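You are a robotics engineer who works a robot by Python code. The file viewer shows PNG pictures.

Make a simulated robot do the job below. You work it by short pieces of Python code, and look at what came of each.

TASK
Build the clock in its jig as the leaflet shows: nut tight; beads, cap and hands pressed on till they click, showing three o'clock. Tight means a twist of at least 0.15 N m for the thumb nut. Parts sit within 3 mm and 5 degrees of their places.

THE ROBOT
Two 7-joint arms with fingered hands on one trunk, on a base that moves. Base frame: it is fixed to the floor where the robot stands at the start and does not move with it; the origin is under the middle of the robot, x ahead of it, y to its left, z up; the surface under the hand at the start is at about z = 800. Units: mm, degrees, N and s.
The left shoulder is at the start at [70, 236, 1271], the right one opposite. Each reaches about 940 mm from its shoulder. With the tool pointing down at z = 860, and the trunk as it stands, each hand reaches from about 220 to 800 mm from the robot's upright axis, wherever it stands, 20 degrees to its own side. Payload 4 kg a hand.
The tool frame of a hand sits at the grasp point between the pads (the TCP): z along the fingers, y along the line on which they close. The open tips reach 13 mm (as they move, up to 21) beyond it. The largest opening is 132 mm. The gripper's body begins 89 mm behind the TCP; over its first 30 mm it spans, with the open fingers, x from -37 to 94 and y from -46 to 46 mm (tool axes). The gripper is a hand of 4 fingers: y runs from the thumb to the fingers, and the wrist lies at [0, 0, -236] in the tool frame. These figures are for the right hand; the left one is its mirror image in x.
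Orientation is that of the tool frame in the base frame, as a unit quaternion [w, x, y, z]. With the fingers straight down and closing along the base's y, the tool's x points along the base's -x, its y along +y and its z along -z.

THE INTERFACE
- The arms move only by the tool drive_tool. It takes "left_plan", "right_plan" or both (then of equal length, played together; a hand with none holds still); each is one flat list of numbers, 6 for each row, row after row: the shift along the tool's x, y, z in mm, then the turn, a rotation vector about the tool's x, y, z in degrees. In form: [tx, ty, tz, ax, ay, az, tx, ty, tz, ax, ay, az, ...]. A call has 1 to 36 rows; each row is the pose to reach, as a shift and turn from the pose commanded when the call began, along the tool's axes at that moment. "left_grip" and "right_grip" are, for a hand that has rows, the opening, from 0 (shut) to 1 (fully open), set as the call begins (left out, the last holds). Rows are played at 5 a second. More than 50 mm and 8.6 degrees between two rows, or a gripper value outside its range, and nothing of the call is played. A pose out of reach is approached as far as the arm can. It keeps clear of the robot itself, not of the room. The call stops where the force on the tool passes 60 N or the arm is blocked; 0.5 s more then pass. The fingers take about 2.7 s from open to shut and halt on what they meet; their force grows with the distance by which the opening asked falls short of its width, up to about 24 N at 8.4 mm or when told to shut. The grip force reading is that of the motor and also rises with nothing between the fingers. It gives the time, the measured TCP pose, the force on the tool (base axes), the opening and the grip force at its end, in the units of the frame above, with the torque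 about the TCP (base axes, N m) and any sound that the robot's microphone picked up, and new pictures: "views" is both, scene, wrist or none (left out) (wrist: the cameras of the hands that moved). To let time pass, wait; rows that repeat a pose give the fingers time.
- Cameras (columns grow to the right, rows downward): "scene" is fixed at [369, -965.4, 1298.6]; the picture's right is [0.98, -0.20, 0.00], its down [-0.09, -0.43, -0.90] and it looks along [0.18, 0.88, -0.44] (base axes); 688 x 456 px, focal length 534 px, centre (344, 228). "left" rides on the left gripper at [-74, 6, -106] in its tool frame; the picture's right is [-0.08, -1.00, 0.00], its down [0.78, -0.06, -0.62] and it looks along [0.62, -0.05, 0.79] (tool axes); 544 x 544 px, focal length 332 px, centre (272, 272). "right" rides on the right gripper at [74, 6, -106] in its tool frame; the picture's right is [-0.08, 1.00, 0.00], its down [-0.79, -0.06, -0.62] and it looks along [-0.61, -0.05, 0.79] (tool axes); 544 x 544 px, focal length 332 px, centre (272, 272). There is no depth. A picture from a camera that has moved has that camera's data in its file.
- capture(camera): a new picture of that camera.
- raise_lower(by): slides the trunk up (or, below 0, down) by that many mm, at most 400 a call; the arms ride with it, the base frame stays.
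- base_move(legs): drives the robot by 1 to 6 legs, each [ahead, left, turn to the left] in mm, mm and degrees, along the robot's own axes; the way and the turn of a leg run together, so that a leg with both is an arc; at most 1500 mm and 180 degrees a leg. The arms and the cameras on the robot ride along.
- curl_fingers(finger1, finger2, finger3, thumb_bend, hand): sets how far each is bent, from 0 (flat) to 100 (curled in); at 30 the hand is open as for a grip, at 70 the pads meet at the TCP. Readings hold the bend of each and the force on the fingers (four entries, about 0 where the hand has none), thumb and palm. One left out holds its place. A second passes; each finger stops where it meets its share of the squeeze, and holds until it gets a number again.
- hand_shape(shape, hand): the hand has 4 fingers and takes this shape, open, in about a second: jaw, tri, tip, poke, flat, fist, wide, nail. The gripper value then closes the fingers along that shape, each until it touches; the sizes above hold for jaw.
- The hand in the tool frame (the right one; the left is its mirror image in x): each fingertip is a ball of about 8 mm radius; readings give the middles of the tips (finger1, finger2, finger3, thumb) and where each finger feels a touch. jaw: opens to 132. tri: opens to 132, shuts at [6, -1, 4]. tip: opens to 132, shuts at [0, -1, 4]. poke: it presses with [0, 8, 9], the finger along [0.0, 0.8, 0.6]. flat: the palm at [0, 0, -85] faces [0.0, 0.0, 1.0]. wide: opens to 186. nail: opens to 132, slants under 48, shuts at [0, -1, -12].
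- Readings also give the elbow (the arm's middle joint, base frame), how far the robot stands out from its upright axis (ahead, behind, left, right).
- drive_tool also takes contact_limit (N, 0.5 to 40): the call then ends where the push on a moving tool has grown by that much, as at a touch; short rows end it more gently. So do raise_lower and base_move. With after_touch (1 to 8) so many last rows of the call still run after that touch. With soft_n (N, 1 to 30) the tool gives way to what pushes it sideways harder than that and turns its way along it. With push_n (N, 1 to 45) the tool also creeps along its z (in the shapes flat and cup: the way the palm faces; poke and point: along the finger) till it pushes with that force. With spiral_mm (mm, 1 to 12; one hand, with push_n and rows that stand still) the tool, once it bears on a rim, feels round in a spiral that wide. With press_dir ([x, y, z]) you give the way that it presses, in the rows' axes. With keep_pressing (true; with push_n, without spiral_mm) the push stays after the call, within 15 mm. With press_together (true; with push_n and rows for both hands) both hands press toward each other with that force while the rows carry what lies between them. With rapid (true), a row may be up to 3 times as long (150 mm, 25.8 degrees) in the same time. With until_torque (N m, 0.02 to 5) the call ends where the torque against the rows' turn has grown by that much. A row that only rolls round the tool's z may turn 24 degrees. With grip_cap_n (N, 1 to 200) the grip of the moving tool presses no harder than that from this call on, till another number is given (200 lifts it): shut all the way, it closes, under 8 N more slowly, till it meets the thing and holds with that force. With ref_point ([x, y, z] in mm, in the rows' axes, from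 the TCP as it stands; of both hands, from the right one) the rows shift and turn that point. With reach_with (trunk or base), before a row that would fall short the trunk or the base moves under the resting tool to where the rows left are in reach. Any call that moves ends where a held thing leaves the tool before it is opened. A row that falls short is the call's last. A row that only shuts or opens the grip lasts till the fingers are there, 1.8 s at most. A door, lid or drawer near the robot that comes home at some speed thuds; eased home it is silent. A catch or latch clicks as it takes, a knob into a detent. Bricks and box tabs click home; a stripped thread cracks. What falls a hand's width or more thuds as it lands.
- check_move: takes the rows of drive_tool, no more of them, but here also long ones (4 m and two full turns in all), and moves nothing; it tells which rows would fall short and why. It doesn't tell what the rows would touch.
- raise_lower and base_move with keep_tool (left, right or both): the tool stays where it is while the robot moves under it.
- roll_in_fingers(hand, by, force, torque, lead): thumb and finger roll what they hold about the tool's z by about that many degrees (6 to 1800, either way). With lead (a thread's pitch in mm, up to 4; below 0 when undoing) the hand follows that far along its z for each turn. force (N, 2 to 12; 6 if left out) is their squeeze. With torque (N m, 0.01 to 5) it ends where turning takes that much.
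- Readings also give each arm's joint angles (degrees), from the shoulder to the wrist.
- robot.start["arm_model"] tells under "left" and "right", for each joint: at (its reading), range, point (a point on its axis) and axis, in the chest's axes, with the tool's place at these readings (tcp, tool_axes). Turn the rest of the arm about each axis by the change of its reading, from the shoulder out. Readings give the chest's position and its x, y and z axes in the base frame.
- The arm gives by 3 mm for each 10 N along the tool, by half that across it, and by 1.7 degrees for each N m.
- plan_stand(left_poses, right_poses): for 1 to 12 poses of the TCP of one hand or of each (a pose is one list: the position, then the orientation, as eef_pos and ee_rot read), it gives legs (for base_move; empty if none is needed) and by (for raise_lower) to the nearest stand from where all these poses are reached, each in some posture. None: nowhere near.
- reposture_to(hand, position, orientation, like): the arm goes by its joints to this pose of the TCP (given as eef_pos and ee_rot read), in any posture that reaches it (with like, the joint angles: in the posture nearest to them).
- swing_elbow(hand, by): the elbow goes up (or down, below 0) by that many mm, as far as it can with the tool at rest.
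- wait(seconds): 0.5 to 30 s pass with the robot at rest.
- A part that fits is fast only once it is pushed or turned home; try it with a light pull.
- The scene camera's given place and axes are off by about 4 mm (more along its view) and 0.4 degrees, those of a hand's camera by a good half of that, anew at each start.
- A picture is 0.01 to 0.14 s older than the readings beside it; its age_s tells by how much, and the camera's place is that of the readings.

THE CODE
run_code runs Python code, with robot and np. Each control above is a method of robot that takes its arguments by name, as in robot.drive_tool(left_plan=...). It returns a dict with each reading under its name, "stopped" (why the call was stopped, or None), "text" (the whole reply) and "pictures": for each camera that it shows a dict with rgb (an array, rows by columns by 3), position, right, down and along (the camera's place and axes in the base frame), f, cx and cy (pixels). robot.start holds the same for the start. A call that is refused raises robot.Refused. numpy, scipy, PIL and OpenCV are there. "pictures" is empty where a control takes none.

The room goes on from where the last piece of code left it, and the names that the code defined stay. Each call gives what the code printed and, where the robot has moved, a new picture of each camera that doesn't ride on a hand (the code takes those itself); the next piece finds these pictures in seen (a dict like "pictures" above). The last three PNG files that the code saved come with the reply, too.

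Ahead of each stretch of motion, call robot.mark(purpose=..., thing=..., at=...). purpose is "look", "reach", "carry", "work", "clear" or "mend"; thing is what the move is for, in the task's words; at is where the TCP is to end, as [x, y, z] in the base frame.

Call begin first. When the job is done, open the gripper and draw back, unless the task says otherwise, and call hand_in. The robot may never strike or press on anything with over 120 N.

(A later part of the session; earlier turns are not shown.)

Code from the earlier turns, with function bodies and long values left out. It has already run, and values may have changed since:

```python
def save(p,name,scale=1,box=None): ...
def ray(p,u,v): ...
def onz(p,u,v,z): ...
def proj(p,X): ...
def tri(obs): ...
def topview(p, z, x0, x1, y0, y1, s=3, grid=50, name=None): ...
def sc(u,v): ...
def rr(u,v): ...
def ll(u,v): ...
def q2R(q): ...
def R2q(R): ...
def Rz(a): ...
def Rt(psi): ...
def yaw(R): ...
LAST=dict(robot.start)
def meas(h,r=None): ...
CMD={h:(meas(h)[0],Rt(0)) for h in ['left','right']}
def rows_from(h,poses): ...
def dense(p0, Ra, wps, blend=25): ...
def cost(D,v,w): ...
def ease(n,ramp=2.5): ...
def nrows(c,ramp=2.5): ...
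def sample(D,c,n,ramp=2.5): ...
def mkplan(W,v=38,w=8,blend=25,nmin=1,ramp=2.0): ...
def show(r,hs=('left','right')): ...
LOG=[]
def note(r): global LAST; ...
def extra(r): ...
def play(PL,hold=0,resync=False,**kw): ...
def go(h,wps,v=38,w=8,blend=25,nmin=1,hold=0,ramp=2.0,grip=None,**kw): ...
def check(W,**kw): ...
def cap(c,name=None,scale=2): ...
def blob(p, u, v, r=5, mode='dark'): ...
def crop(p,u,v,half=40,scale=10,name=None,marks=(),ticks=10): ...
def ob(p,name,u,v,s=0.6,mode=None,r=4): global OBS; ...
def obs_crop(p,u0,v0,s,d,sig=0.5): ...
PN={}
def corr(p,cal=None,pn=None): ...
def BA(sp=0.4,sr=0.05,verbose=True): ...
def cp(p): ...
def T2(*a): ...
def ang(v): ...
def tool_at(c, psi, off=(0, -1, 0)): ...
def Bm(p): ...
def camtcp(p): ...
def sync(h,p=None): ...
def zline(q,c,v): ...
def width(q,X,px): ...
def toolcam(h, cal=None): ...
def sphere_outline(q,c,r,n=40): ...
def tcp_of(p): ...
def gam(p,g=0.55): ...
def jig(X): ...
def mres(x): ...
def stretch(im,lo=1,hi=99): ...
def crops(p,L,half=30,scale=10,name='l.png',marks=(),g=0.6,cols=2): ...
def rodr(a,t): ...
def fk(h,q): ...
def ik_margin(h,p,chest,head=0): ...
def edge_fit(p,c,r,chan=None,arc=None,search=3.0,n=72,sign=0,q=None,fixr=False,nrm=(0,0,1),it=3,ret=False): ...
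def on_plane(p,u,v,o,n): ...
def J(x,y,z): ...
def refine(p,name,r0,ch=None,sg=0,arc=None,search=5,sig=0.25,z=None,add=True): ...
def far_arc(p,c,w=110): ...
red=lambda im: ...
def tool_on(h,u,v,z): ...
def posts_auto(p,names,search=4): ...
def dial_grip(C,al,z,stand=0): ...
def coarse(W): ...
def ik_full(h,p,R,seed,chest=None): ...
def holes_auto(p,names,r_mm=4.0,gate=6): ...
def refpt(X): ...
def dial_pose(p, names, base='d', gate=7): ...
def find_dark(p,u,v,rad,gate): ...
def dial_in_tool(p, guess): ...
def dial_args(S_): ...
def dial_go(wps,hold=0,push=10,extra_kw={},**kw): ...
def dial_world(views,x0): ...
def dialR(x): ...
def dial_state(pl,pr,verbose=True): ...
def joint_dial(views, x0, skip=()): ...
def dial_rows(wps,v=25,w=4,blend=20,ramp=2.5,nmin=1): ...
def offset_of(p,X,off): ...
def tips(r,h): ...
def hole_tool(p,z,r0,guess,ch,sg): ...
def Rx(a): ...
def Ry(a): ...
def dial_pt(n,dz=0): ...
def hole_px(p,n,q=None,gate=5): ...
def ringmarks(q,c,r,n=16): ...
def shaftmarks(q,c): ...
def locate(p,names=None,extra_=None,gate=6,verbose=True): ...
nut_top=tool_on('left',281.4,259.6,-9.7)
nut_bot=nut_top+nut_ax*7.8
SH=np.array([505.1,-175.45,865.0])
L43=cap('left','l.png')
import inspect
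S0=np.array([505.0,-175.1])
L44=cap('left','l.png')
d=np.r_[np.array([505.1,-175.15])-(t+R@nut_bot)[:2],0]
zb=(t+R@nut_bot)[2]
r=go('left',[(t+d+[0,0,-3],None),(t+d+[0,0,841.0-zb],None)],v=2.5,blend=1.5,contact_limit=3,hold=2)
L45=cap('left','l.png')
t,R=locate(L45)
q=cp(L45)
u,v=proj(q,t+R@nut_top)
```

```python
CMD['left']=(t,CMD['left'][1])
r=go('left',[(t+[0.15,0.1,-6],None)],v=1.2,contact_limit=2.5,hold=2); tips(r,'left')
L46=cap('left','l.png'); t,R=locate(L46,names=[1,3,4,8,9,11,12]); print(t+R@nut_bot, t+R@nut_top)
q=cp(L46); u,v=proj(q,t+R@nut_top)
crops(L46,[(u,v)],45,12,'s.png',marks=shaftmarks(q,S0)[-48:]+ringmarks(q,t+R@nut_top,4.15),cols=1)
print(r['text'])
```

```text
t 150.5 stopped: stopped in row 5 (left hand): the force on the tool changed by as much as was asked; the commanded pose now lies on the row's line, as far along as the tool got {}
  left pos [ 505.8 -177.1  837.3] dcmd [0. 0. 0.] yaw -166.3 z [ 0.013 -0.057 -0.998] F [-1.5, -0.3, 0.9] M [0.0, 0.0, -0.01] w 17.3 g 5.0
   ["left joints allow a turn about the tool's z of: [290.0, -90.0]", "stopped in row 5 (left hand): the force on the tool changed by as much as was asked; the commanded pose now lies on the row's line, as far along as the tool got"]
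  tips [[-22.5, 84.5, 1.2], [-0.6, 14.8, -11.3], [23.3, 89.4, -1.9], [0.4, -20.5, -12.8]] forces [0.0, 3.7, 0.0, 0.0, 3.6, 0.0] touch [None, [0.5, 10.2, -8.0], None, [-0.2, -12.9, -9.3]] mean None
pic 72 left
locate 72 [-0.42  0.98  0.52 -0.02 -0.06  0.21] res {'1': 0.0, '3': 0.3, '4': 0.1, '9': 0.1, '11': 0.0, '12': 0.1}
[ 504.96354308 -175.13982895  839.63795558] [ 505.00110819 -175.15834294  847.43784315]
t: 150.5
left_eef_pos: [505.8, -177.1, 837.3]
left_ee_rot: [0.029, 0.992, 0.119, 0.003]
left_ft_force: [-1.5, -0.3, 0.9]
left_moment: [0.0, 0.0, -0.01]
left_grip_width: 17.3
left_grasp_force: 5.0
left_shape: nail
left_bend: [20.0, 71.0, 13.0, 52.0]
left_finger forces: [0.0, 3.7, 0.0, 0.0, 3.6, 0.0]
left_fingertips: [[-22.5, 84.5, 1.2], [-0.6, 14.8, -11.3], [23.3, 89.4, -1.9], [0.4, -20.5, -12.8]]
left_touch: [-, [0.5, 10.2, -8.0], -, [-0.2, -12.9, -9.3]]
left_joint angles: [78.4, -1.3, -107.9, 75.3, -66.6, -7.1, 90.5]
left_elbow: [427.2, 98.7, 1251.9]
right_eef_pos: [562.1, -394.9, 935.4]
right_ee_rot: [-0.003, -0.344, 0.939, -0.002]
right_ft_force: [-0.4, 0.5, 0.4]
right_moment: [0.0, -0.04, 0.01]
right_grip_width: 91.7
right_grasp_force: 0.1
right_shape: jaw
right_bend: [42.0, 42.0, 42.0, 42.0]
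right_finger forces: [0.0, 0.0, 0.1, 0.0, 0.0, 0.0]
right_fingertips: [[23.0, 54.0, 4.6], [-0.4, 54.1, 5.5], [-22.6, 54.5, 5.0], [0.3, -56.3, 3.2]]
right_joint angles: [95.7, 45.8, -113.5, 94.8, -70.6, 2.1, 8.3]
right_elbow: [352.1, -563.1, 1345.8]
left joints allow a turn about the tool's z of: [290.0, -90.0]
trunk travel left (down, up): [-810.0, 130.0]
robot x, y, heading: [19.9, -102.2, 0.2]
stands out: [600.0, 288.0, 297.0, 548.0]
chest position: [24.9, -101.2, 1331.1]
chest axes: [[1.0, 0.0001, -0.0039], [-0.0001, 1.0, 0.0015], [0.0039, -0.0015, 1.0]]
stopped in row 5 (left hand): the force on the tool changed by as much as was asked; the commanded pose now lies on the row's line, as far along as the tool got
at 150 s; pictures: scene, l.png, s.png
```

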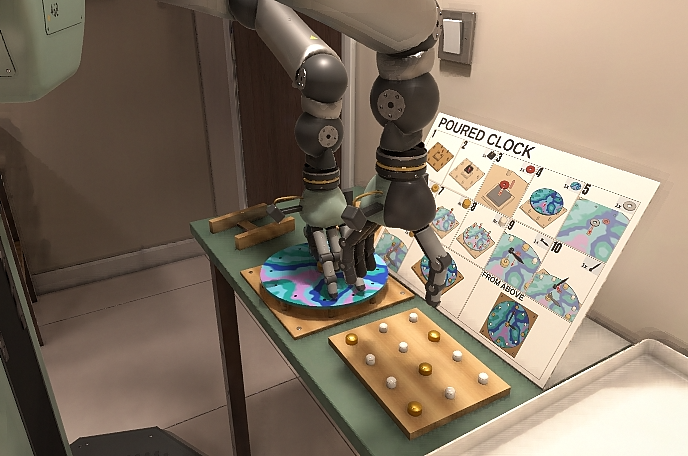

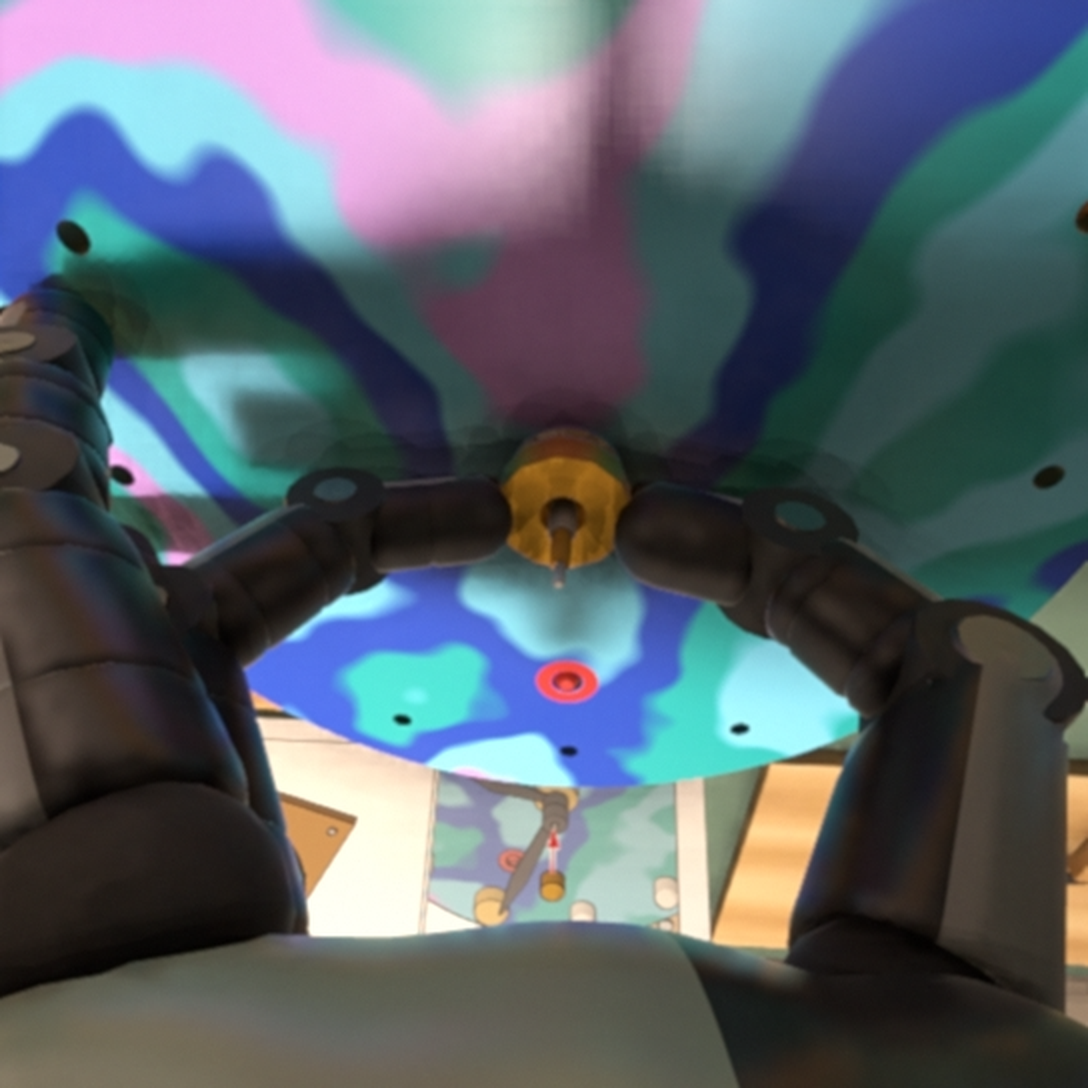

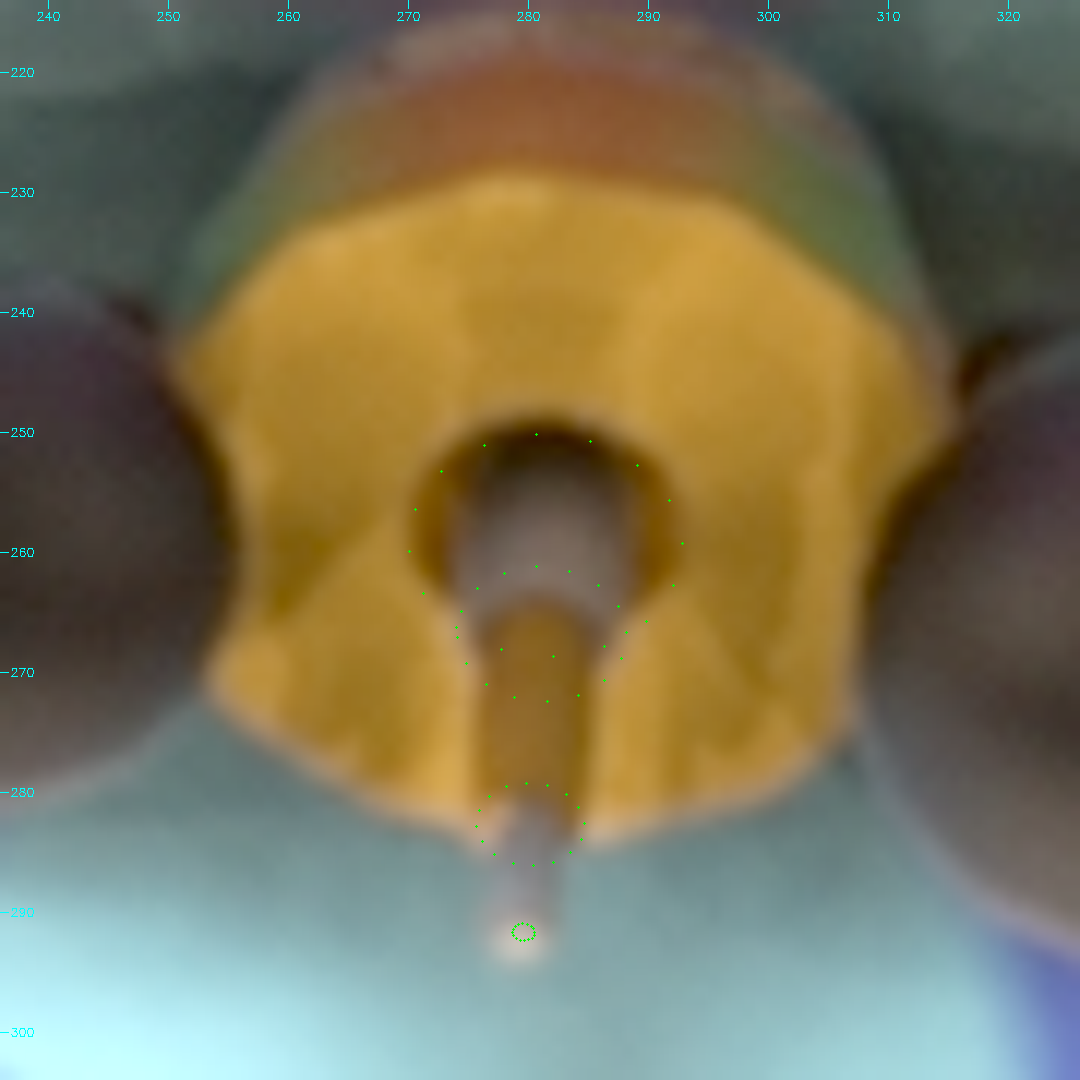

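```python
robot.mark(purpose='work',thing='thumb nut',at=list(map(float,t+[0,0,-4])))
def nut_z(p,z0,c=S0):
    # height of the nut's top from the near rim of its hole and its outline
    q=cp(p); u,v=proj(q,[c[0],c[1],z0]); return u,v
r=note(robot.roll_in_fingers(hand='left',by=540,force=6,torque=0.18,lead=1.0))
show(r,['left']); print(extra(r)); tips(r,'left')
L47=cap('left','l.png'); t,R=locate(L47,names=[1,3,4,8,9,11,12]); print(t)
q=cp(L47); u,v=proj(q,[*S0,845])
crops(L47,[(u,v)],45,12,'s.png',marks=shaftmarks(q,S0)[-48:]+ringmarks(q,[*S0,845],4.15),cols=1)
```

```text
t 164.0 stopped: the grip shut on nothing {}
  left pos [ 503.8 -173.5  843.4] dcmd [-2.   3.6  6.1] yaw 93.9 z [-0.012 -0.057 -0.998] F [-1.0, -0.4, -0.4] M [0.03, 0.02, 0.01] w 1.1 g 5.7
['fingers rolled: 131.0', 'strokes: 2', 'stopped: the grip shut on nothing']
  tips [[-22.8, 82.0, 1.3], [0.5, 8.1, -10.2], [23.3, 77.4, 4.4], [-0.1, -10.5, -13.5]] forces [0.1, 5.2, 0.0, 0.0, 3.4, 0.0] touch [None, [-0.3, 1.4, -7.0], None, [0.2, -2.4, -12.3]] mean [-0.83, -0.41, 0.13]
pic 73 left
locate 73 [-0.74 -0.02 -0.37  0.07  0.24 -0.18] res {'1': 0.1, '3': 0.1, '4': 0.2, '8': 0.1, '11': 0.1, '12': 0.1}
[ 504.08887399 -175.40648348  844.1713089 ]
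at 164 s; pictures: scene, l.png, s.png
```

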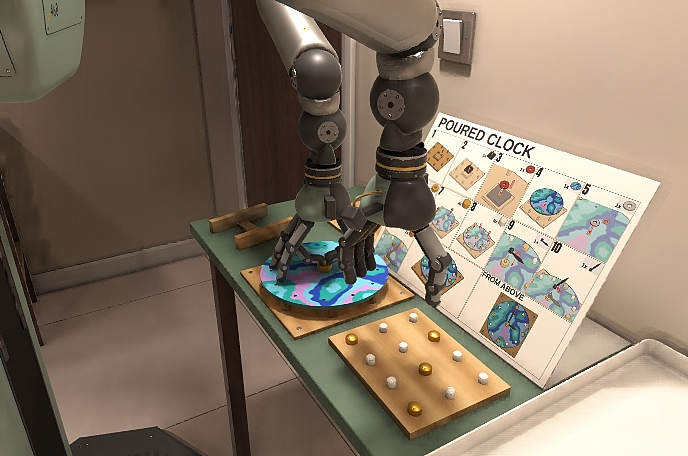

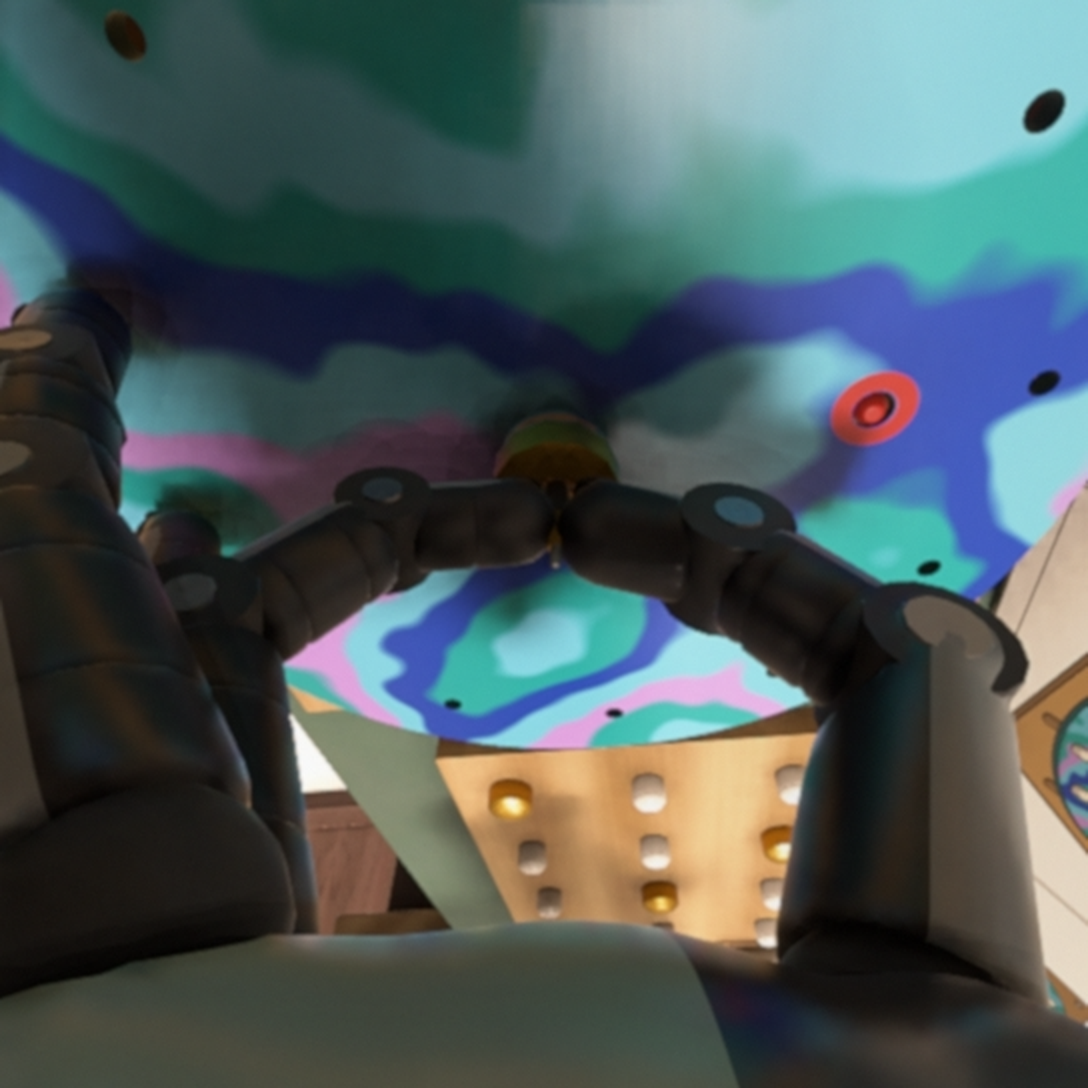

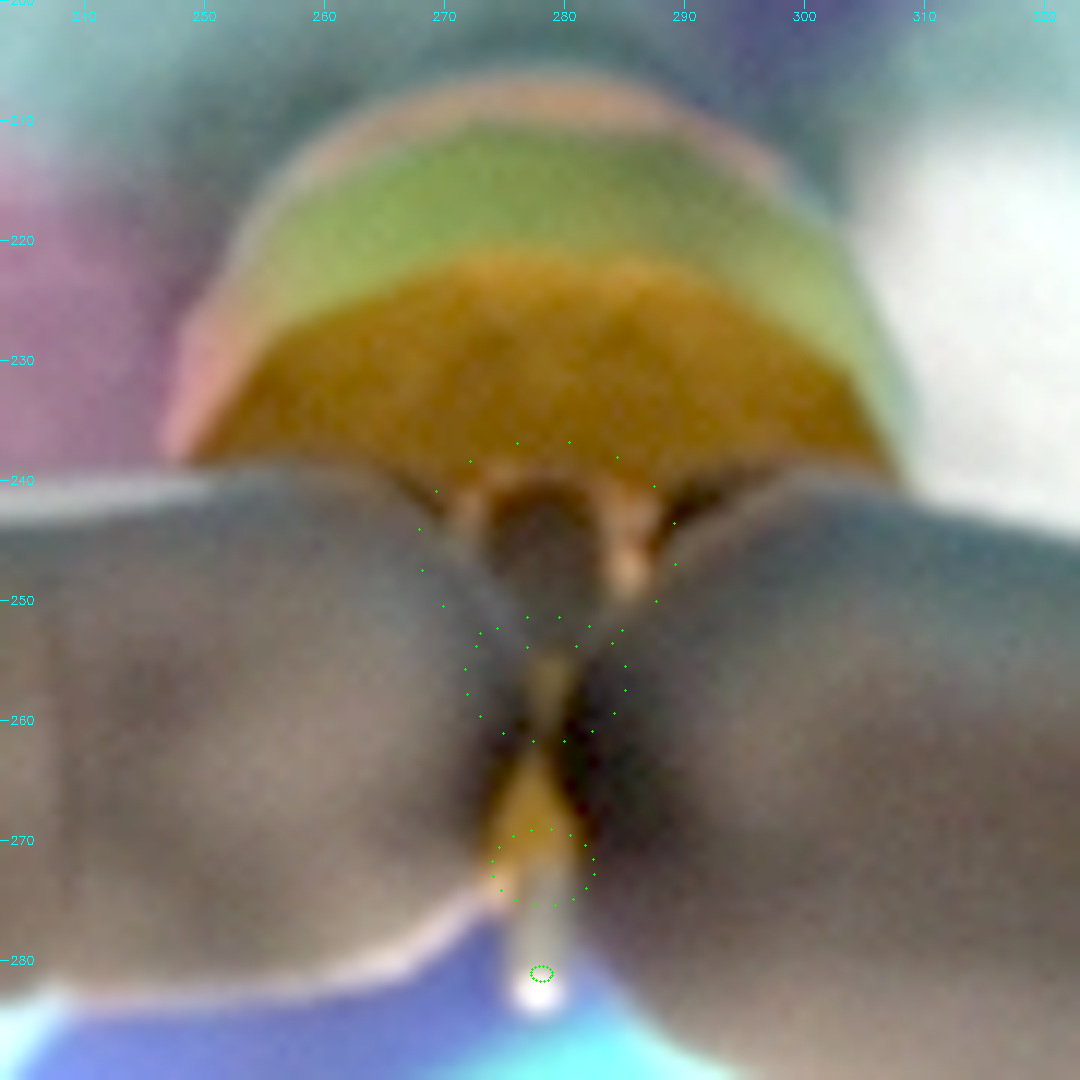

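```python
for r_ in LOG:
    for h in ('left','right'):
        if r_.get(h+'_shape') in ('nail','tip'):
            print(r_['t'],h,r_[h+'_shape'],'z',r_[h+'_eef_pos'][2],'w',r_[h+'_grip_width'],'g',r_[h+'_grasp_force'],r_[h+'_bend'],r_[h+'_fingertips'],r_[h+'_finger forces'])
print(LAST['text'])
```

```text
31.5 left nail z 933.6 w 128.5 g 0.0 [8.0, 30.0, 8.0, 32.0] [[-23.4, 97.1, -6.5], [0.6, 72.1, 4.6], [23.9, 96.1, -7.1], [-0.8, -70.7, 4.8]] [0.0, 0.0, 0.0, 0.1, 0.0, 0.0]
34.0 left nail z 934.7 w 131.7 g 0.1 [0.0, 30.0, 2.0, 30.0] [[-23.4, 103.1, -11.4], [-0.7, 73.5, 4.9], [23.0, 101.2, -9.6], [-0.5, -74.7, 4.3]] [0.1, 0.1, 0.0, 0.0, 0.0, 0.0]
37.3 left nail z 831.1 w 39.2 g 0.1 [4.0, 62.0, 1.0, 43.0] [[-22.4, 99.5, -9.4], [0.7, 29.0, -10.9], [23.6, 101.7, -10.7], [0.2, -30.1, -11.9]] [0.0, 0.0, 0.0, 0.1, 0.0, 0.0]
38.6 left nail z 809.5 w 39.2 g 0.0 [4.0, 62.0, 1.0, 43.0] [[-22.4, 99.5, -9.4], [0.7, 29.0, -10.9], [23.6, 101.7, -10.7], [0.2, -30.1, -11.9]] [0.0, 0.1, 0.0, 0.0, 0.0, 0.0]
40.3 left nail z 805.4 w 39.4 g 0.0 [4.0, 63.0, 1.0, 44.0] [[-22.4, 99.5, -9.4], [-0.1, 27.4, -11.0], [23.6, 101.7, -10.7], [-0.2, -29.2, -13.6]] [0.1, 1.9, 0.0, 0.0, 0.6, 0.1]
42.3 left nail z 805.7 w 22.0 g 4.6 [11.0, 70.0, 16.0, 50.0] [[-24.1, 92.6, -4.0], [-0.6, 18.1, -10.7], [22.5, 88.8, -2.0], [-0.2, -22.9, -11.4]] [0.4, 4.2, 1.9, 0.0, 5.9, 0.0]
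43.5 left nail z 833.4 w 21.6 g 5.2 [13.0, 70.0, 22.0, 51.0] [[-23.3, 89.7, -2.4], [-0.6, 18.1, -10.7], [22.8, 83.0, 0.9], [-0.2, -22.9, -11.4]] [0.1, 4.4, 0.0, 0.0, 4.3, 0.0]
47.0 left nail z 868.2 w 21.2 g 4.9 [13.0, 70.0, 22.0, 51.0] [[-23.3, 89.7, -2.4], [-0.6, 18.1, -10.7], [23.0, 82.0, 0.4], [-0.2, -22.9, -11.4]] [0.1, 4.1, 0.0, 0.0, 4.1, 0.1]
50.3 left nail z 821.7 w 21.3 g 5.2 [13.0, 70.0, 22.0, 51.0] [[-23.3, 89.7, -2.4], [-0.6, 18.1, -10.7], [23.0, 82.0, 0.4], [-0.2, -22.9, -11.4]] [0.0, 4.5, 0.1, 0.0, 4.3, 0.0]
53.0 left nail z 821.1 w 35.4 g 0.1 [2.0, 64.0, 1.0, 46.0] [[-23.7, 100.4, -10.6], [0.5, 25.6, -11.2], [23.4, 102.1, -12.5], [0.0, -27.2, -13.3]] [0.0, 0.0, 0.0, 0.0, 0.0, 0.0]
57.0 left nail z 889.0 w 35.4 g 0.0 [0.0, 64.0, 1.0, 46.0] [[-23.3, 104.0, -12.6], [0.5, 25.6, -11.2], [23.4, 102.1, -12.5], [0.0, -27.2, -13.3]] [0.0, 0.0, 0.0, 0.0, 0.0, 0.1]
108.2 left nail z 902.2 w 131.4 g 0.0 [4.0, 30.0, 4.0, 31.0] [[-23.2, 99.2, -9.5], [0.1, 73.4, 5.3], [22.5, 100.7, -10.8], [0.6, -73.8, 4.5]] [0.0, 0.1, 0.0, 0.0, 0.1, 0.0]
111.4 left nail z 821.7 w 33.8 g 0.1 [1.0, 65.0, 0.0, 50.0] [[-23.6, 103.8, -12.4], [-0.6, 23.7, -11.1], [23.1, 103.4, -12.8], [0.0, -25.7, -13.2]] [0.1, 0.0, 0.0, 0.1, 0.1, 0.0]
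112.4 left nail z 808.3 w 33.8 g 0.1 [1.0, 65.0, 0.0, 50.0] [[-23.6, 103.8, -12.4], [-0.6, 23.7, -11.1], [23.1, 103.4, -12.8], [0.0, -25.7, -13.2]] [0.1, 0.0, 0.0, 0.0, 0.0, 0.0]
114.0 left nail z 805.3 w 33.8 g 0.1 [1.0, 65.0, 0.0, 50.0] [[-23.6, 103.8, -12.4], [-0.6, 23.7, -11.1], [23.1, 103.4, -12.8], [0.0, -25.7, -13.2]] [0.1, 2.3, 0.0, 0.0, 1.1, 0.0]
116.1 left nail z 805.5 w 12.3 g 4.9 [6.0, 72.0, 11.0, 54.0] [[-23.3, 98.5, -8.1], [-0.4, 13.2, -9.7], [22.5, 93.0, -4.7], [0.4, -18.8, -12.1]] [3.2, 4.2, 0.7, 0.0, 4.2, 0.1]
117.4 left nail z 833.7 w 12.6 g 5.2 [23.0, 72.0, 12.0, 54.0] [[-23.6, 81.7, 2.5], [0.2, 13.2, -10.7], [23.1, 91.5, -2.9], [0.4, -18.8, -12.1]] [0.1, 5.0, 0.0, 0.1, 5.0, 0.1]
120.6 left nail z 868.0 w 12.0 g 5.1 [23.0, 72.0, 12.0, 54.0] [[-23.6, 81.7, 2.5], [0.2, 13.2, -10.7], [23.1, 91.5, -2.9], [0.4, -18.8, -12.1]] [0.1, 3.7, 0.0, 0.0, 3.7, 0.0]
123.2 left nail z 841.6 w 12.0 g 5.1 [23.0, 72.0, 12.0, 54.0] [[-23.6, 81.7, 2.5], [0.2, 13.2, -10.7], [23.1, 91.5, -2.9], [0.4, -18.8, -12.1]] [0.0, 3.7, 0.0, 0.1, 3.7, 0.0]
124.7 left nail z 834.3 w 12.0 g 5.5 [23.0, 72.0, 12.0, 54.0] [[-23.6, 81.7, 2.5], [0.2, 13.2, -10.7], [23.1, 91.5, -2.9], [0.4, -18.8, -12.1]] [0.0, 3.8, 0.1, 0.1, 3.6, 0.0]
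126.8 left nail z 835.9 w 37.9 g 0.1 [2.0, 63.0, 1.0, 42.0] [[-22.4, 101.9, -12.8], [-0.7, 26.2, -10.3], [23.2, 101.8, -11.9], [-0.2, -32.4, -12.5]] [0.0, 0.0, 0.0, 0.0, 5.3, 0.0]
131.1 left nail z 825.6 w 36.6 g 0.1 [2.0, 63.0, 1.0, 46.0] [[-22.4, 101.9, -12.8], [-0.7, 26.2, -10.3], [22.8, 102.5, -11.8], [-0.4, -28.6, -12.7]] [0.1, 0.0, 0.0, 0.1, 0.0, 0.1]
132.6 left nail z 805.3 w 36.6 g 0.2 [2.0, 63.0, 1.0, 46.0] [[-22.4, 101.9, -12.8], [-0.7, 26.2, -10.3], [22.8, 102.5, -11.8], [-0.4, -28.6, -12.7]] [0.1, 0.1, 0.1, 0.1, 0.1, 0.0]
134.9 left nail z 809.8 w 17.0 g 0.7 [11.0, 71.0, 11.0, 52.0] [[-22.7, 92.9, -5.3], [0.1, 15.0, -11.1], [23.6, 93.7, -3.9], [-0.1, -20.7, -12.6]] [0.8, 2.4, 1.3, 0.0, 1.4, 0.1]
136.9 left nail z 809.6 w 30.7 g 0.0 [2.0, 65.0, 1.0, 50.0] [[-23.4, 101.4, -12.4], [0.2, 23.1, -10.3], [23.5, 103.1, -12.6], [0.3, -26.1, -13.8]] [0.1, 0.1, 0.0, 0.1, 0.0, 0.0]
137.9 left nail z 806.0 w 31.0 g 0.0 [2.0, 65.0, 1.0, 50.0] [[-23.4, 101.4, -12.4], [0.2, 23.1, -10.3], [23.5, 103.1, -12.6], [-0.2, -25.5, -13.1]] [0.1, 0.0, 0.0, 0.0, 3.0, 0.1]
139.8 left nail z 805.7 w 17.5 g 6.9 [12.0, 71.0, 12.0, 52.0] [[-22.8, 92.4, -3.7], [-0.2, 15.8, -11.4], [22.6, 92.8, -2.5], [0.4, -20.5, -12.8]] [2.2, 6.2, 1.4, 0.0, 6.2, 0.0]
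141.2 left nail z 836.1 w 16.9 g 7.5 [25.0, 71.0, 16.0, 52.0] [[-22.2, 79.6, 3.1], [-0.2, 15.8, -11.4], [23.2, 88.2, -0.9], [0.4, -20.5, -12.8]] [0.0, 5.3, 0.0, 0.1, 5.4, 0.1]
145.3 left nail z 866.5 w 16.9 g 6.7 [26.0, 71.0, 16.0, 52.0] [[-23.2, 78.9, 2.6], [-0.6, 14.8, -11.3], [23.2, 88.2, -0.9], [0.4, -20.5, -12.8]] [0.0, 5.0, 0.1, 0.0, 5.0, 0.0]
146.8 left nail z 852.5 w 16.9 g 6.6 [26.0, 71.0, 16.0, 52.0] [[-23.2, 78.9, 2.6], [-0.6, 14.8, -11.3], [23.2, 88.2, -0.9], [0.4, -20.5, -12.8]] [0.0, 4.9, 0.0, 0.0, 5.0, 0.0]
148.9 left nail z 839.2 w 16.9 g 7.5 [26.0, 71.0, 16.0, 52.0] [[-23.2, 78.9, 2.6], [-0.6, 14.8, -11.3], [23.2, 88.2, -0.9], [0.4, -20.5, -12.8]] [0.0, 5.0, 0.0, 0.0, 5.0, 0.0]
150.5 left nail z 837.3 w 17.3 g 5.0 [20.0, 71.0, 13.0, 52.0] [[-22.5, 84.5, 1.2], [-0.6, 14.8, -11.3], [23.3, 89.4, -1.9], [0.4, -20.5, -12.8]] [0.0, 3.7, 0.0, 0.0, 3.6, 0.0]
164.0 left nail z 843.4 w 1.1 g 5.7 [22.0, 75.0, 27.0, 89.0] [[-22.8, 82.0, 1.3], [0.5, 8.1, -10.2], [23.3, 77.4, 4.4], [-0.1, -10.5, -13.5]] [0.1, 5.2, 0.0, 0.0, 3.4, 0.0]
t: 164.0
left_eef_pos: [503.8, -173.5, 843.4]
left_ee_rot: [0.025, 0.731, -0.682, 0.015]
left_ft_force: [-1.0, -0.4, -0.4]
left_mean force: [-0.83, -0.41, 0.13]
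left_moment: [0.03, 0.02, 0.01]
left_grip_width: 1.1
left_grasp_force: 5.7
left_shape: nail
left_bend: [22.0, 75.0, 27.0, 89.0]
left_finger forces: [0.1, 5.2, 0.0, 0.0, 3.4, 0.0]
left_fingertips: [[-22.8, 82.0, 1.3], [0.5, 8.1, -10.2], [23.3, 77.4, 4.4], [-0.1, -10.5, -13.5]]
left_touch: [-, [-0.3, 1.4, -7.0], -, [0.2, -2.4, -12.3]]
left_joint angles: [88.6, -5.1, -122.4, 78.4, -54.7, 5.6, -0.4]
left_elbow: [434.5, 79.4, 1304.6]
right_eef_pos: [562.1, -394.8, 935.5]
right_ee_rot: [-0.003, -0.344, 0.939, -0.002]
right_ft_force: [0.3, 0.5, -0.4]
right_mean force: [0.06, -0.16, -0.06]
right_moment: [0.0, -0.02, 0.0]
right_grip_width: 91.7
right_grasp_force: 0.2
right_shape: jaw
right_bend: [42.0, 42.0, 42.0, 42.0]
right_finger forces: [0.0, 0.0, 0.0, 0.0, 0.0, 0.0]
right_fingertips: [[23.0, 54.0, 4.6], [-0.4, 54.1, 5.5], [-22.6, 54.5, 5.0], [0.3, -56.3, 3.2]]
right_joint angles: [95.7, 45.8, -113.4, 94.8, -70.6, 2.1, 8.3]
right_elbow: [352.1, -563.1, 1345.8]
trunk travel left (down, up): [-810.0, 130.0]
robot x, y, heading: [19.9, -102.2, 0.2]
stands out: [600.0, 288.0, 297.0, 548.0]
chest position: [24.8, -101.3, 1331.1]
chest axes: [[1.0, 0.0001, -0.0038], [-0.0001, 1.0, 0.0016], [0.0038, -0.0016, 1.0]]
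fingers rolled: 131.0
strokes: 2
stopped: the grip shut on nothing
at 164 s; pictures: none, as the robot has not moved
```

```python
CMD['left']=(t,meas('left')[1])
robot.mark(purpose='mend',thing='thumb nut',at=list(map(float,t)))
r=note(robot.curl_fingers(finger1=0,finger3=0,hand='left')); show(r,['left']); print(extra(r)); tips(r,'left'); print(r['left_bend'],r['left_shape'])
L48=cap('left','l.png'); t,R=locate(L48,names=[1,3,4,8,9,11,12]); print(t,R)
```

```text
t 165.0 stopped: None {}
  left pos [ 503.8 -173.5  843.4] dcmd [-0.3  1.9 -0.8] yaw 93.9 z [-0.012 -0.057 -0.998] F [-1.7, -1.1, 0.7] M [-0.01, 0.01, -0.01] w 90.6 g 4.5
[]
  tips [[-22.1, 93.4, -5.0], [0.5, 8.1, -10.2], [22.1, 89.9, -3.4], [-0.1, -10.5, -13.5]] forces [0.1, 5.2, 0.0, 0.0, 3.3, 0.0] touch [None, [0.6, 2.0, -7.0], None, [0.3, -1.8, -12.4]] mean [-1.92, -0.44, -0.27]
[12.0, 75.0, 15.0, 89.0] fingers
pic 74 left
locate 74 [-0.74 -0.01 -0.37  0.07  0.24 -0.17] res {'1': 0.2, '3': 0.1, '4': 0.2, '8': 0.1, '11': 0.1, '12': 0.1}
[ 504.10470308 -175.40383487  844.17640443] [[ 0.07394192 -0.99715419 -0.01470089]
 [-0.9957711  -0.0730174  -0.05575282]
 [ 0.05452073  0.0187612  -0.99833637]]
at 165 s; pictures: scene, l.png
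```

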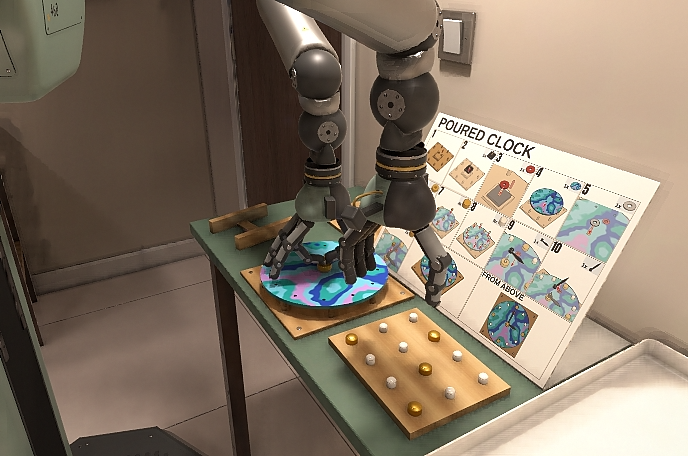

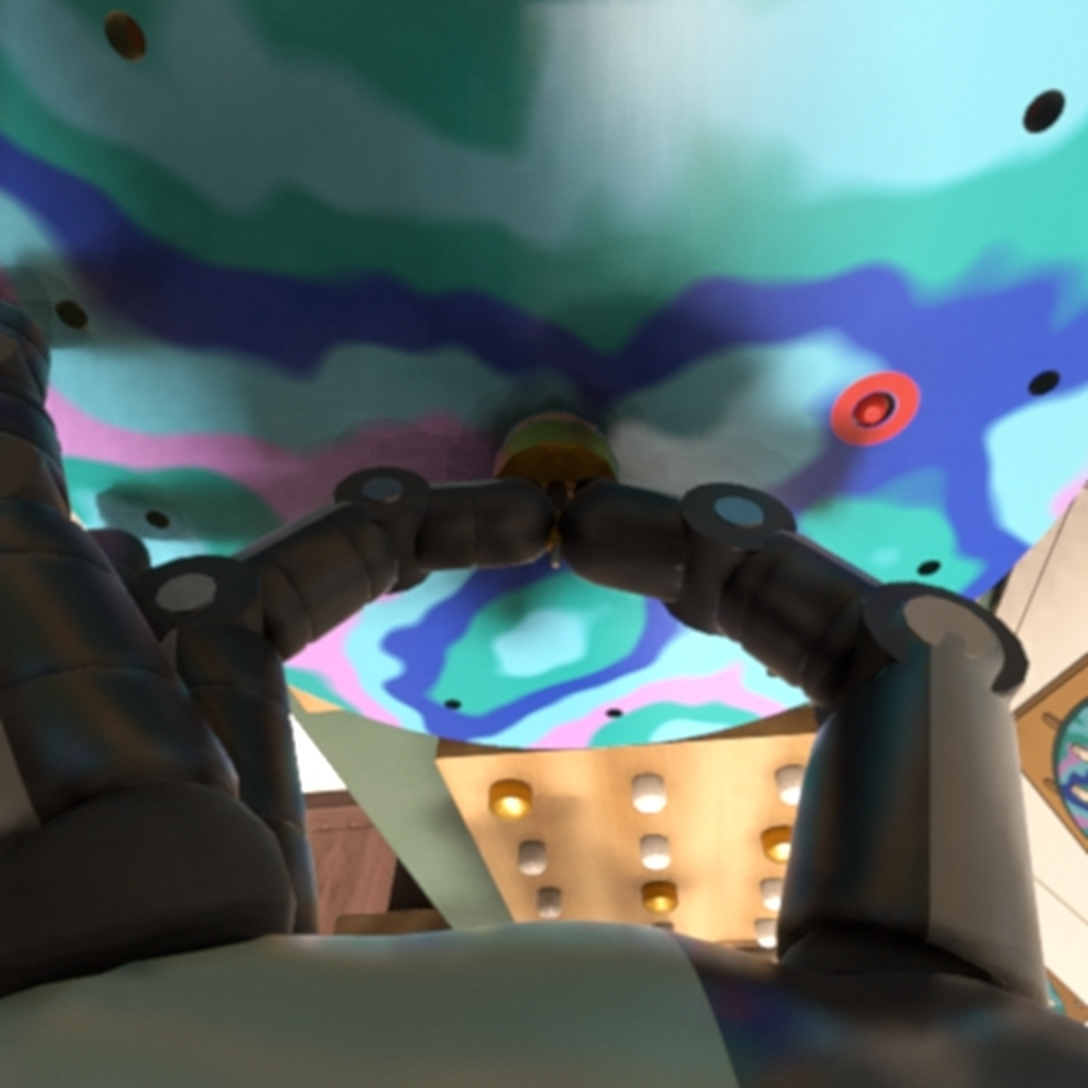

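```python
r=robot.capture(camera='left'); print([k for k in r.keys()]); print(r['text'][:1500])
```

```text
['stopped', 'text', 'taken', 'pictures']
taken
at 165 s; pictures: none, as the robot has not moved
```

```python
L49=cap('left'); print(np.abs(L49['rgb'].astype(int)-L48['rgb']).mean(), np.abs(L47['rgb'].astype(int)-L48['rgb']).mean())
PN[L49['id']]=PN[L48['id']]
def nutmarks(q,ztop,a0,c=S0,Rc=12.3):
    P=[];
    for k in range(12):
        for s in np.linspace(0,1,5,endpoint=False):
            a=np.radians(a0+30*k); b=np.radians(a0+30*k+30)
            xy=c+Rc*((1-s)*np.array([np.cos(a),np.sin(a)])+s*np.array([np.cos(b),np.sin(b)]))
            P+= [[*xy,ztop],[*xy,ztop-7.8]]
    return [tuple(x) for x in proj(q,P)]
def nut_height(p,zs=np.arange(840,849,0.1),c=S0,verbose=True):
    # near-side top and bottom edges of the nut: edge strength along a ring of the mean radius
    from scipy.ndimage import map_coordinates, gaussian_filter
    q=cp(p); im=[gaussian_filter(p['rgb'][...,k].astype(float),0.6) for k in range(3)]
    d=q['position'][:2]-c; a0=np.arctan2(d[1],d[0]); th=a0+np.radians(np.linspace(-40,40,33))
    zz=np.arange(828,852,0.1); prof=[]
    for z in zz:
        uv=proj(q,np.c_[c[0]+12.1*np.cos(th),c[1]+12.1*np.sin(th),np.full(len(th),z)])
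        prof.append([map_coordinates(I,[uv[:,1]-.5,uv[:,0]-.5],order=3).mean() for I in im])
    g=np.linalg.norm(np.gradient(np.array(prof),axis=0),axis=1)
    pk=[(round(zz[i],1),round(g[i],2)) for i in range(1,len(zz)-1) if g[i]>g[i-1] and g[i]>=g[i+1] and g[i]>0.15*g.max()]
    if verbose: print(p['id'],pk)
    return pk
for p in (L44,L45,L46,L47,L49): nut_height(p)
save(L49,'l.png',2)
```

```text
pic 75 left
1.0771168991493656 14.983927831242791
70 [(np.float64(833.6), np.float64(0.7)), (np.float64(836.0), np.float64(2.05)), (np.float64(849.2), np.float64(0.82))]
71 [(np.float64(835.5), np.float64(1.69)), (np.float64(841.5), np.float64(0.67)), (np.float64(847.8), np.float64(3.88))]
72 [(np.float64(835.3), np.float64(1.38)), (np.float64(839.5), np.float64(0.73)), (np.float64(846.0), np.float64(4.07))]
73 [(np.float64(829.3), np.float64(0.21)), (np.float64(832.6), np.float64(0.33)), (np.float64(836.4), np.float64(1.24)), (np.float64(839.3), np.float64(0.9)), (np.float64(842.8), np.float64(0.29)), (np.float64(847.1), np.float64(0.93))]
75 [(np.float64(832.4), np.float64(0.38)), (np.float64(836.4), np.float64(1.42)), (np.float64(839.3), np.float64(1.0)), (np.float64(842.8), np.float64(0.36)), (np.float64(847.0), np.float64(1.1)), (np.float64(849.8), np.float64(0.46))]
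at 165 s; pictures: l.png
```

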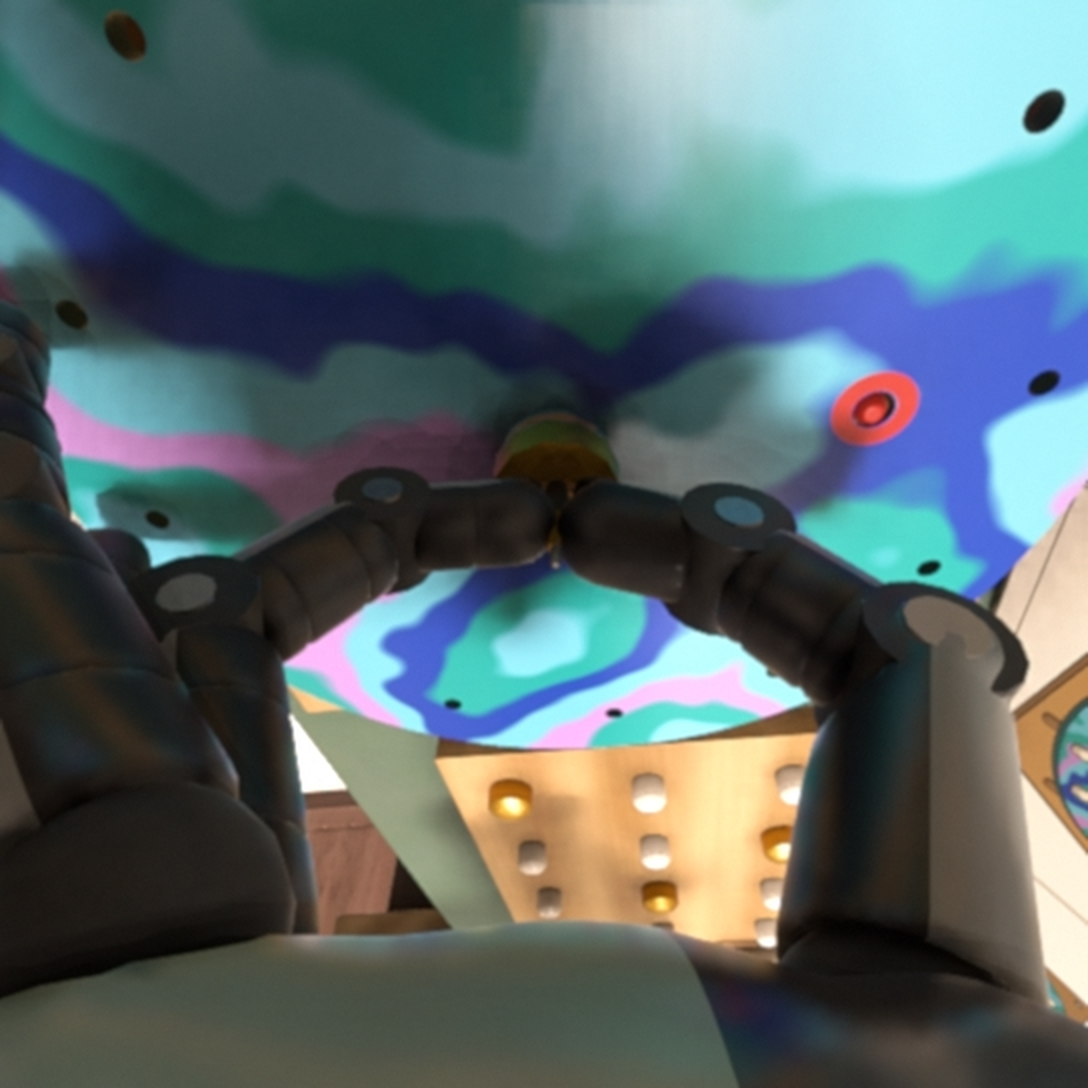

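```python
print([ (j['range']) for j in robot.start['arm_model']['left']['joints']] if 'joints' in robot.start['arm_model']['left'] else robot.start['arm_model']['left'])
CMD['left']=(t,meas('left')[1])
robot.mark(purpose='mend',thing='thumb nut',at=[505.0,-175.2,860.0])
PL=mkplan({'left':[(np.array([*S0,860.0]),100)]},v=8,w=4)
PL['left']=[CMD['left']]*2+PL['left']
r=play(PL,left_grip=0.26); tips(r,'left'); print(r['left_shape'],r['left_bend'])
```

```text
{'at': [118.01, 24.22, -93.4, 120.81, -83.65, 26.03, -82.69], 'range': [[-66.0, 170.0], [-23.0, 147.0], [-147.0, 147.0], [2.0, 144.0], [-84.0, 84.0], [-115.0, 115.0], [-172.0, 172.0]], 'point': [[66.4, 163.6, 0.3], [66.4, 236.9, 0.2], [150.1, 279.7, 45.0], [357.8, 351.0, 154.1], [364.0, 69.4, 140.4], [398.4, 65.0, 70.0], [398.6, 64.9, 15.0]], 'axis': [[0.0, -1.0, 0.0011], [-0.4721, 0.0009, 0.8815], [-0.8039, -0.4107, -0.4301], [0.4498, 0.0532, -0.8915], [-0.8897, 0.1134, -0.4422], [0.1269, 0.9919, -0.0009], [-0.0035, 0.0014, 1.0]], 'slides': [False, False, False, False, False, False, False], 'tcp': [399.2, 64.7, -166.3], 'tool_axes': [[-1.0, -0.0004, -0.0035], [-0.0004, 1.0, -0.0014], [0.0035, -0.0014, -1.0]]}
t 168.0 stopped: None {}
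  left pos [ 504.1 -173.   860.4] dcmd [-0.9  2.1  0.4] yaw 99.8 z [-0.004  0.001 -1.   ] F [1.0, 0.6, 0.2] M [0.02, -0.01, 0.02] w 33.8 g 0.0
   ["left joints allow a turn about the tool's z of: [200.0, -180.0]"]
  tips [[-22.8, 101.0, -10.5], [0.0, 24.8, -10.5], [22.2, 100.2, -9.9], [-0.1, -26.3, -13.1]] forces [0.0, 0.0, 0.0, 0.0, 0.0, 0.1] touch None mean None
nail [2.0, 64.0, 3.0, 47.0]
at 168 s; pictures: scene
```

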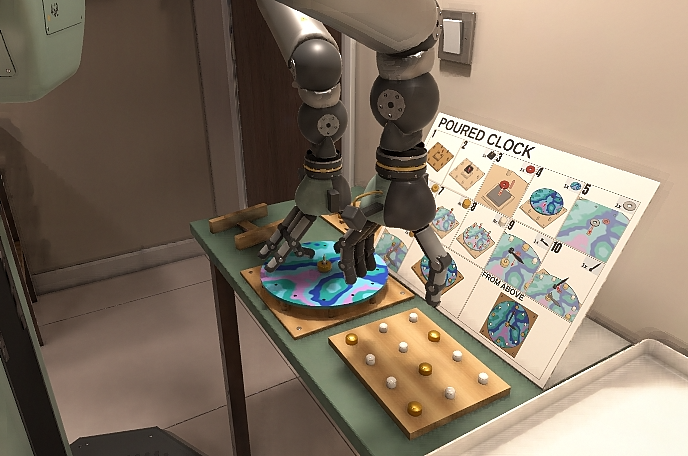

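```python
L50=cap('left'); t,R=locate(L50); nut_height(L50); print(t)
def roll_rows(angle,shift=(0,0,0),step=22,ramp=2,hold=0):
    n=int(np.ceil(abs(angle)/step))+ramp
    w_=np.minimum(1,np.minimum(np.arange(1,n+1),np.arange(n,0,-1))/(ramp+1)); s=np.cumsum(w_)/w_.sum()
    while abs(angle)*np.diff(np.r_[0,s]).max()>23.5:
        n+=1; w_=np.minimum(1,np.minimum(np.arange(1,n+1),np.arange(n,0,-1))/(ramp+1)); s=np.cumsum(w_)/w_.sum()
    s=np.r_[s,[1]*hold]
    return [float(x) for k in s for x in (*(np.array(shift)*k),0,0,angle*k)]
def roll(h,angle,shift=(0,0,0),step=22,ramp=2,hold=0,pre=0,**kw):
    # shift in base axes
    p0,R0=CMD[h]; rows=[0.0]*6*pre+roll_rows(angle,R0.T@np.array(shift,float),step,ramp,hold)
    r=note(robot.drive_tool(**{h+'_plan':rows},**kw))
    CMD[h]=(p0+shift,R0@Rz(angle)) if not r['stopped'] else (p0+shift,Rt(yaw(meas(h,r)[1])))
    show(r,[h]); print('  ',extra(r)); tips(r,h); print('  joints',r[h+'_joint angles'])
    return r
print(yaw(Rt(100)@Rz(-150)))
print(robot.check_move(left_plan=roll_rows(-150,(0,0,8)))['text'])
print(robot.check_move(left_plan=roll_rows(160,(0,0,8)))['text'])
```

```text
pic 76 left
locate 76 [ 0.22  0.23 -0.46 -0.05  0.15 -0.17] res {'2': 0.1, '3': 0.0, '4': 0.1, '6': 0.1, '7': 0.1, '11': 0.1, '12': 0.1}
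76 [(np.float64(836.6), np.float64(0.83)), (np.float64(846.8), np.float64(4.37))]
[ 505.28651942 -174.86485281  859.97509388]
-110.0
every row is in reach
left fingertips at the last pose, as now bent (base frame): [[592.0, -230.0, 863.0], [529.0, -183.0, 863.0], [607.0, -187.0, 862.0], [480.0, -165.0, 865.0]]
every row is in reach
left fingertips at the last pose, as now bent (base frame): [[604.0, -144.0, 863.0], [527.0, -162.0, 863.0], [580.0, -104.0, 862.0], [482.0, -188.0, 865.0]]
at 168 s; pictures: scene
```

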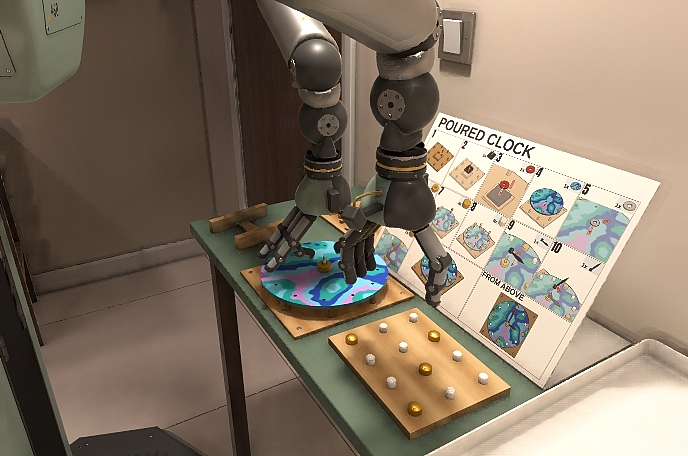

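```python
CMD['left']=(t,Rt(100))
robot.mark(purpose='reach',thing='thumb nut',at=[505.0,-175.2,855.0])
r=note(robot.hand_shape(shape='tip',hand='left')); tips(r,'left')
r=roll('left',-150,np.r_[S0-t[:2],-4.5],left_grip=38/132)
L51=cap('left','l.png'); t,R=locate(L51); nut_height(L51); print(t,R)
```

```text
tips [[-22.8, 101.0, -10.5], [0.4, 73.6, 5.7], [22.6, 101.3, -12.4], [0.3, -72.0, 4.1]] forces [0.0, 0.0, 0.0, 0.0, 0.0, 0.1] touch None mean None
t 171.2 stopped: None {}
  left pos [ 504.7 -174.   856. ] dcmd [-0.3  1.1  0.5] yaw -110.0 z [-0.006  0.001 -1.   ] F [-0.3, 1.0, -0.2] M [0.01, -0.03, 0.03] w 41.1 g 2.1
   ["left joints allow a turn about the tool's z of: [340.0, -30.0]"]
  tips [[-22.8, 101.0, -10.5], [-0.1, 25.1, 5.3], [22.8, 103.2, -11.7], [-0.1, -32.2, 3.8]] forces [0.0, 0.0, 0.0, 0.0, 0.0, 0.0] touch None mean None
  joints [76.5, -2.9, -101.1, 71.9, -76.1, -9.6, 145.0]
pic 77 left
locate 77 [ 0.72 -0.41 -0.88  0.07  0.2  -0.19] res {'1': 0.1, '2': 0.2, '6': 0.1, '7': 0.1, '9': 0.0, '10': 0.0, '11': 0.1}
77 [(np.float64(836.2), np.float64(0.89)), (np.float64(838.2), np.float64(0.69)), (np.float64(845.1), np.float64(2.88)), (np.float64(847.6), np.float64(0.8))]
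[ 505.68654556 -175.22484826  855.78670207] [[ 3.35788629e-01  9.41928040e-01 -4.19092949e-03]
 [ 9.41937335e-01 -3.35784192e-01  1.74186992e-03]
 [ 2.33468250e-04 -4.53249306e-03 -9.99989701e-01]]
at 171 s; pictures: scene, l.png
```

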